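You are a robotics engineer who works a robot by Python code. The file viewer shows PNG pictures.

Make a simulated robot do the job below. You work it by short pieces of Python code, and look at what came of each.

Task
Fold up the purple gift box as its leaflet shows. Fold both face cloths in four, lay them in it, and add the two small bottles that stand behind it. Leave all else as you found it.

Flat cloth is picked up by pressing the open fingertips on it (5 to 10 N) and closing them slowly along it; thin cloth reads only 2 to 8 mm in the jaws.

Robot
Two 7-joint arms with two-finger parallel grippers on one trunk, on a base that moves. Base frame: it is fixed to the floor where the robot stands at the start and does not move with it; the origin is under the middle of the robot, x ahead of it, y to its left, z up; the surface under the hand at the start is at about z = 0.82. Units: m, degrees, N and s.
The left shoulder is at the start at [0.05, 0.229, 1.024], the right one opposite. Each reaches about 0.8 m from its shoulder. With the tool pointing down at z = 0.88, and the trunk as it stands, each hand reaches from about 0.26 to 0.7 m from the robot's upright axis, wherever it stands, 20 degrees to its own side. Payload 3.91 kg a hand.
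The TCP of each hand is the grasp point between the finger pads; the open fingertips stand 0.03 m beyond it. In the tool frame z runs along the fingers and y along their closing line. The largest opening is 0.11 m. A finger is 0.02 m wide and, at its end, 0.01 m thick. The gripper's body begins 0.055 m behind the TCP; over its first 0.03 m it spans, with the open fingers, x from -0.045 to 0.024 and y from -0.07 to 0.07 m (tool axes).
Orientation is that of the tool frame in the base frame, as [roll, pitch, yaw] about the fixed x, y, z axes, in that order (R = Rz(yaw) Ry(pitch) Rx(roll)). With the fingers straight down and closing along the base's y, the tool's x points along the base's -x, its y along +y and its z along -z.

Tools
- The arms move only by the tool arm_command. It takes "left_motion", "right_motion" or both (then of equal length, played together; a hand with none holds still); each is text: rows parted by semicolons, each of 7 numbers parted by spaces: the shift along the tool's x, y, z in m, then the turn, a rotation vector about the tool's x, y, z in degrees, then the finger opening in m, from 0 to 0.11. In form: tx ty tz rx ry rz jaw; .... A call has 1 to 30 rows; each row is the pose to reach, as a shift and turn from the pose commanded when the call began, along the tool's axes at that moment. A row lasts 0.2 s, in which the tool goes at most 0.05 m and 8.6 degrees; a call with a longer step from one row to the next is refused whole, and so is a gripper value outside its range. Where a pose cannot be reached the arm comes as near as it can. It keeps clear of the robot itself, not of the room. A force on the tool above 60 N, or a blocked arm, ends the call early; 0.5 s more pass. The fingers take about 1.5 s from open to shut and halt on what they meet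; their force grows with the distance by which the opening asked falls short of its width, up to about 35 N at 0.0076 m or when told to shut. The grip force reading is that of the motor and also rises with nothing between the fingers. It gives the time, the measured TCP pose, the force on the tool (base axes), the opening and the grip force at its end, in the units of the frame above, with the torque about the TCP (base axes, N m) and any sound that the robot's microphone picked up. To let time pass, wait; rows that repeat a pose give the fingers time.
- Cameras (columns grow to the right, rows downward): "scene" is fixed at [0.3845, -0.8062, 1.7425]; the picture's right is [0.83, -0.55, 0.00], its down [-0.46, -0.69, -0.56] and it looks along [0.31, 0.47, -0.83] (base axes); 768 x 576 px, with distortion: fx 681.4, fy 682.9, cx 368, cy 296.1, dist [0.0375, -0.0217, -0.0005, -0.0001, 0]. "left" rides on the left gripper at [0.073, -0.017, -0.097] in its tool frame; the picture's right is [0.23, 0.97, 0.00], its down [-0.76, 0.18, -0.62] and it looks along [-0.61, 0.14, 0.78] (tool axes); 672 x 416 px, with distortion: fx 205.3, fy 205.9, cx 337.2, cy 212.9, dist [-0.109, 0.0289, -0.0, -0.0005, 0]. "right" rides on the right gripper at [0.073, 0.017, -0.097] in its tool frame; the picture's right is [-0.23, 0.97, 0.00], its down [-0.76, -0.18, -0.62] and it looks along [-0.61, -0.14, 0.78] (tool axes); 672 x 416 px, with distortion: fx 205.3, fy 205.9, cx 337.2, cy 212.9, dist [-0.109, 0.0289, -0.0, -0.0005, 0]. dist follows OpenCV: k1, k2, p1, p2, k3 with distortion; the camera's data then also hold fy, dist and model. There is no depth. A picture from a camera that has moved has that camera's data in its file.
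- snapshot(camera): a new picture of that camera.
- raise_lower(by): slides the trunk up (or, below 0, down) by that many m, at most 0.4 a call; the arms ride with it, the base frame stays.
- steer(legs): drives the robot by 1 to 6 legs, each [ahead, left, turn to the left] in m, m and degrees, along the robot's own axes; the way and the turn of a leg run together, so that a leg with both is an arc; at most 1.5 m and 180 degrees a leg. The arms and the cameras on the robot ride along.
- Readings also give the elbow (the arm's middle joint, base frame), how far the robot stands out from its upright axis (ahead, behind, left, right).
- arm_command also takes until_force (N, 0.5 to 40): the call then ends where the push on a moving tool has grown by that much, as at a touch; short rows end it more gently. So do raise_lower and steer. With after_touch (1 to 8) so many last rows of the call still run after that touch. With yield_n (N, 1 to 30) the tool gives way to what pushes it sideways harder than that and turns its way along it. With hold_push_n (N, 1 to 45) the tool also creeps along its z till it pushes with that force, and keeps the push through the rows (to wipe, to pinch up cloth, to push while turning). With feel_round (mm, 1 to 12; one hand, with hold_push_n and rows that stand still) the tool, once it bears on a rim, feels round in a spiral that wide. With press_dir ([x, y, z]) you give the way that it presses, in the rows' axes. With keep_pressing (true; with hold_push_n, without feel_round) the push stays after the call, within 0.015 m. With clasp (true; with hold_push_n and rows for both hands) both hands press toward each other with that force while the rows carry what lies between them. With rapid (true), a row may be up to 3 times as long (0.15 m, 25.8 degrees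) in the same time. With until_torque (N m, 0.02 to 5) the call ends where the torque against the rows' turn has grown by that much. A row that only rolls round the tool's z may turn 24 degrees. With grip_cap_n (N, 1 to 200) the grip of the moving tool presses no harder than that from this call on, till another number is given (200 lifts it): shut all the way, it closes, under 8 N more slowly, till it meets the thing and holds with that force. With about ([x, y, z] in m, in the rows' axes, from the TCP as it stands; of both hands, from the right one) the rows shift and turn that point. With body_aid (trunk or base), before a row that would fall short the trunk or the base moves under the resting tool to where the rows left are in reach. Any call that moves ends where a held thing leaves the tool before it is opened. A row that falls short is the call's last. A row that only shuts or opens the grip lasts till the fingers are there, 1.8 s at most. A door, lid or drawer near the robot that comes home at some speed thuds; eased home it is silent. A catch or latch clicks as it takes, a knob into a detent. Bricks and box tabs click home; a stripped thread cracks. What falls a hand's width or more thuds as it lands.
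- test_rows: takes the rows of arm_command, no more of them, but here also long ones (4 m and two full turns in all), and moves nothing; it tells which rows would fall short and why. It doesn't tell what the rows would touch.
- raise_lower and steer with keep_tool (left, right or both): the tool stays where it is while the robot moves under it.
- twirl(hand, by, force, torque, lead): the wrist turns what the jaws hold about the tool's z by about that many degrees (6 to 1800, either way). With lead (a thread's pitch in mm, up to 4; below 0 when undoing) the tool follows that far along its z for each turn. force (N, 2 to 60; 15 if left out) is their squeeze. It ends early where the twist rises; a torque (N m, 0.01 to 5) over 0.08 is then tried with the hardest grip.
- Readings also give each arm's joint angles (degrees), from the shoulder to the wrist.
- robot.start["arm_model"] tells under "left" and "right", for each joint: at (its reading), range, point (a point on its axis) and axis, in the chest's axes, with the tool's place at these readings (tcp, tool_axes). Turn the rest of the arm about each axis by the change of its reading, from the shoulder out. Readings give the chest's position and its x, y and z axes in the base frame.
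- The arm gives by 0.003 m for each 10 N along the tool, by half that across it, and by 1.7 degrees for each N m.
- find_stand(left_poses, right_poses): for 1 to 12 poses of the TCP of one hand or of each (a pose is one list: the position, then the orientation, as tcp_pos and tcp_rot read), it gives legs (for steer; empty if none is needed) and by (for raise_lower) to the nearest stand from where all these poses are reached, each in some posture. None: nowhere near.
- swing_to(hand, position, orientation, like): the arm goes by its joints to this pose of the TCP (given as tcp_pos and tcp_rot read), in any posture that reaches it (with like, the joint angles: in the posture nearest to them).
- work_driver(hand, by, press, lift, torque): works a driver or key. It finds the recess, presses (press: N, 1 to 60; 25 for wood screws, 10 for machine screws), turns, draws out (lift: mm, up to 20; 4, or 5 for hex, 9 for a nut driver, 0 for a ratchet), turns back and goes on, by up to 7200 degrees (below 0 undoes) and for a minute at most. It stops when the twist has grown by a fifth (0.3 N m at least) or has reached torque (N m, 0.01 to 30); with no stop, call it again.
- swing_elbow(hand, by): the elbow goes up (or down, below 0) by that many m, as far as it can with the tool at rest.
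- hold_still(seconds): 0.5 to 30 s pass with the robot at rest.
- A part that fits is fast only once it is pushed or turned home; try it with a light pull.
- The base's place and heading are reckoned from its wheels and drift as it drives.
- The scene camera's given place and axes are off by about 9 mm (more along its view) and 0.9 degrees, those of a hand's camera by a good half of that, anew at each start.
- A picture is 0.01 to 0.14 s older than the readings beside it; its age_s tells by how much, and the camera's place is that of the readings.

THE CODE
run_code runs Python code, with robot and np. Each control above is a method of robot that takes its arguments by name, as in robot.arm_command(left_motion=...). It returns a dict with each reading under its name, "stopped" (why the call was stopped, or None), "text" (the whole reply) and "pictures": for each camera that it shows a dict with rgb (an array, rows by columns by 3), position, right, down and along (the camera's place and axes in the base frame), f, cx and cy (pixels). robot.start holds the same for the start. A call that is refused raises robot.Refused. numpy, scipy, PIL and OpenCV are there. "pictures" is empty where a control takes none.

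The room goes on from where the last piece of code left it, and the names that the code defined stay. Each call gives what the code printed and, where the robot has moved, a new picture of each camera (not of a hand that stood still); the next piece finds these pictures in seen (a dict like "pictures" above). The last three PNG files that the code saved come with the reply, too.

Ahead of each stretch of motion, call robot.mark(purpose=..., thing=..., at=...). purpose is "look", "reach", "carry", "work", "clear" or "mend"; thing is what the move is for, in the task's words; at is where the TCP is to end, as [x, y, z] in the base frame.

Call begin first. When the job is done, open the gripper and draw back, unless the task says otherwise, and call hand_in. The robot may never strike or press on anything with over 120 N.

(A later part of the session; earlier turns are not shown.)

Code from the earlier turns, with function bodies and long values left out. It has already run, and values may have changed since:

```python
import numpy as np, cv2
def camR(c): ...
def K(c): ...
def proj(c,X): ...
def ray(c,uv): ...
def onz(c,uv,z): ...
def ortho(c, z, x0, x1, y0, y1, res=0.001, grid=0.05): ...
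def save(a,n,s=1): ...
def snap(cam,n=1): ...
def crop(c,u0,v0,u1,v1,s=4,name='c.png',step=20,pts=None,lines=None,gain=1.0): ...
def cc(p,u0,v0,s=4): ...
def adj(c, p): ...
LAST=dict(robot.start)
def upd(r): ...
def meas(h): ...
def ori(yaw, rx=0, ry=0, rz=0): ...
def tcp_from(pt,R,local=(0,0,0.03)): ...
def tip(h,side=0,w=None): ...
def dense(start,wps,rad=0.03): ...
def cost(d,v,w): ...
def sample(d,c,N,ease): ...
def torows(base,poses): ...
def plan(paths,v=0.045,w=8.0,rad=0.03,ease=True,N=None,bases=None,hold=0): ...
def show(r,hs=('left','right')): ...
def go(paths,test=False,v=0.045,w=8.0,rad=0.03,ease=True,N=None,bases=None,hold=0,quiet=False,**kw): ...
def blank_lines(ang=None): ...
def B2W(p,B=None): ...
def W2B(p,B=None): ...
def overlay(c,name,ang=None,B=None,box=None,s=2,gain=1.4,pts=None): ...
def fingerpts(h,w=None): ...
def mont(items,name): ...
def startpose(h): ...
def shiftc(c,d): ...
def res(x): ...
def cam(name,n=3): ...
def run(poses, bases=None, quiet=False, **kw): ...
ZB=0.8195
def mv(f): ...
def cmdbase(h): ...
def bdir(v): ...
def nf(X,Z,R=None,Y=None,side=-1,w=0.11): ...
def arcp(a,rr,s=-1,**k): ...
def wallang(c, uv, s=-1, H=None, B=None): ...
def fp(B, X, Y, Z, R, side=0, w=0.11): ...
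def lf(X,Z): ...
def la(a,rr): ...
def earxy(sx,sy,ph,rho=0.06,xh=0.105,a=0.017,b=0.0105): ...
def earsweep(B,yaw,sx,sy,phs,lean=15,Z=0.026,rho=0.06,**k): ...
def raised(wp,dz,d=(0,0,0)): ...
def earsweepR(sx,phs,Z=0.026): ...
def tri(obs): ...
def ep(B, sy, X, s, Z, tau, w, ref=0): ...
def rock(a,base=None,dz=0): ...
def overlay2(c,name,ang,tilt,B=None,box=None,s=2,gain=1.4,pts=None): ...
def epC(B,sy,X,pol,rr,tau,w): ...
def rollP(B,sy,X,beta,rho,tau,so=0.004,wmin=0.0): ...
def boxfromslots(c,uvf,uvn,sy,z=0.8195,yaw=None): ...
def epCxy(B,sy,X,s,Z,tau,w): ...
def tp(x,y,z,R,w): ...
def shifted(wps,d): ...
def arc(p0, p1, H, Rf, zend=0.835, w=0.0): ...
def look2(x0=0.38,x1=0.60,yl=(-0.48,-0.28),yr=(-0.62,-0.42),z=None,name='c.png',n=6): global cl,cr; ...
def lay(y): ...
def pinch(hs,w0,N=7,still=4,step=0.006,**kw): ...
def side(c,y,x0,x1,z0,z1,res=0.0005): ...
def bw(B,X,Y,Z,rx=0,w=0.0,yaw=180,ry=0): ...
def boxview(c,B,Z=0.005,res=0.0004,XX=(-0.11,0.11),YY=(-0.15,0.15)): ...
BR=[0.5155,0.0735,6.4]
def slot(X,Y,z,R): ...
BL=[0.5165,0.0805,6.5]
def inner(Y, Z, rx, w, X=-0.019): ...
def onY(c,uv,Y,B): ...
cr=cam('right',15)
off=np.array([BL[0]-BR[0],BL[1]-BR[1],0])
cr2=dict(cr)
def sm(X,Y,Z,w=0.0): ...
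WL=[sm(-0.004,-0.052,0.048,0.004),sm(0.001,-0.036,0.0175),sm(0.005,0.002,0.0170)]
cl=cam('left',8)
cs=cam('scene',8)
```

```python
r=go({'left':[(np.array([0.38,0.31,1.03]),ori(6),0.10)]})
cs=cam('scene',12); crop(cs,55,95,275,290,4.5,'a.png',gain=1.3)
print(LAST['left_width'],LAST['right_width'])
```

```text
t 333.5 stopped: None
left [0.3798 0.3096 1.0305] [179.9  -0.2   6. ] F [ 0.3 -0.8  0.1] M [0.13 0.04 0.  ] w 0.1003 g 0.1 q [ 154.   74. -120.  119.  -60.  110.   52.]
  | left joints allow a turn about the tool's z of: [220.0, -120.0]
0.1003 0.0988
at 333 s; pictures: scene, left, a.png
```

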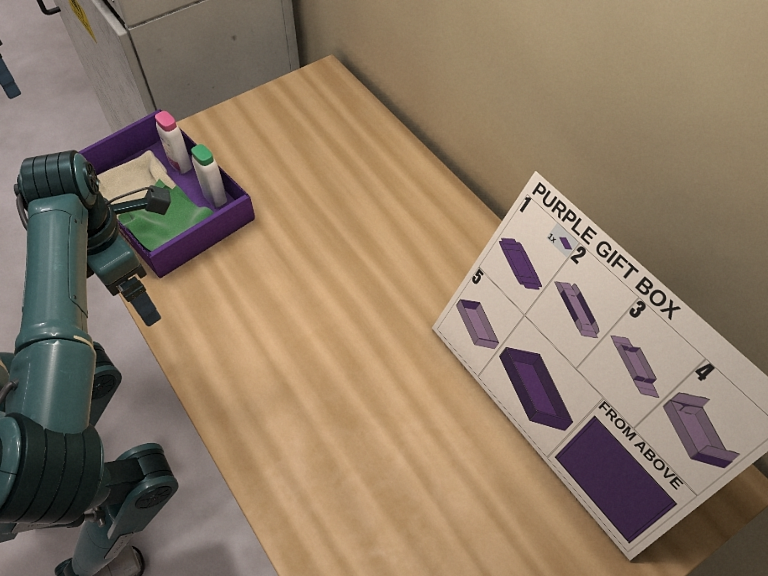

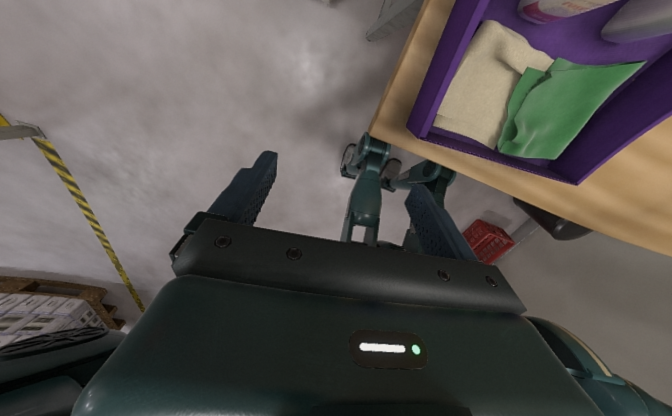

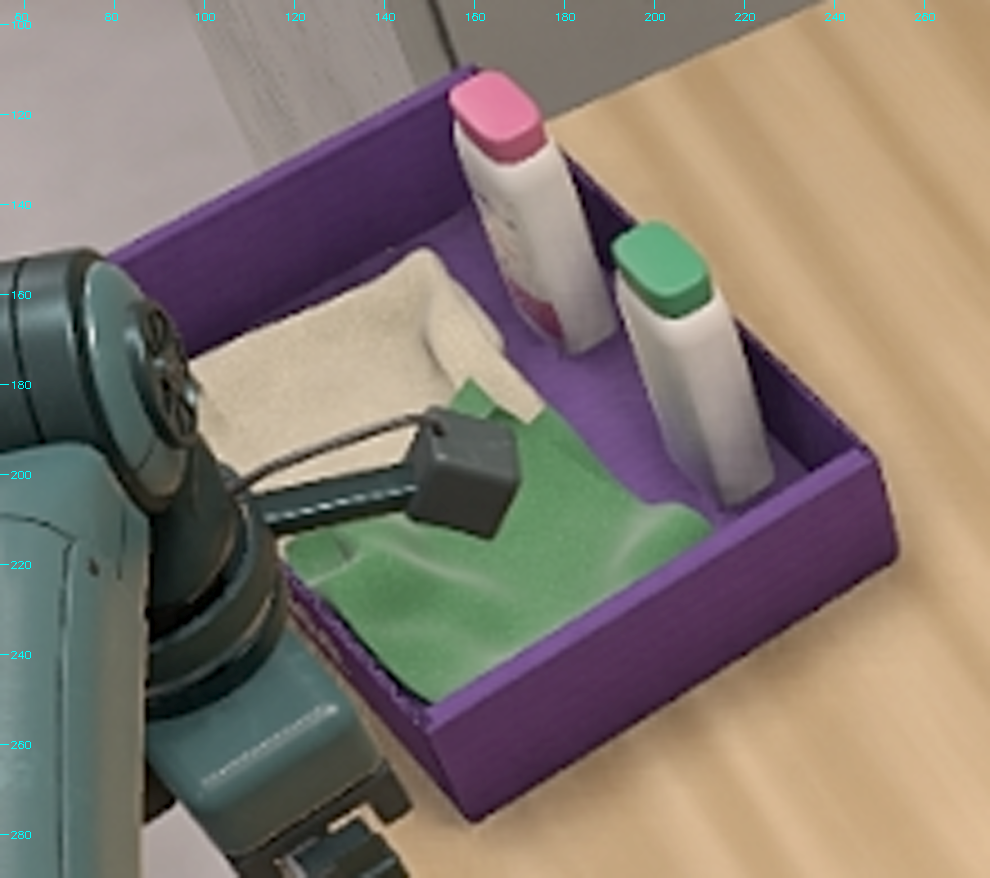

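```python
cl=cam('left',20); crop(cl,420,10,660,180,4.5,'a.png',gain=1.6)
```

```text
at 333 s; pictures: a.png
```

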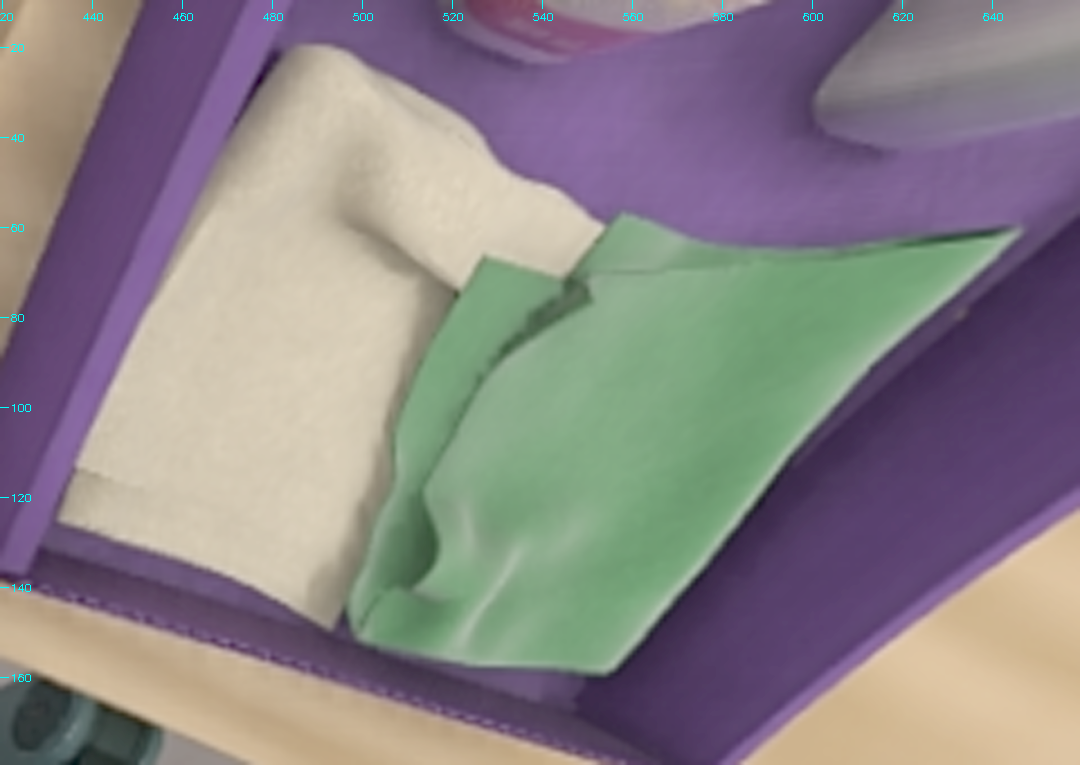

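Request:
hand_in()

```text
Handed in.
```

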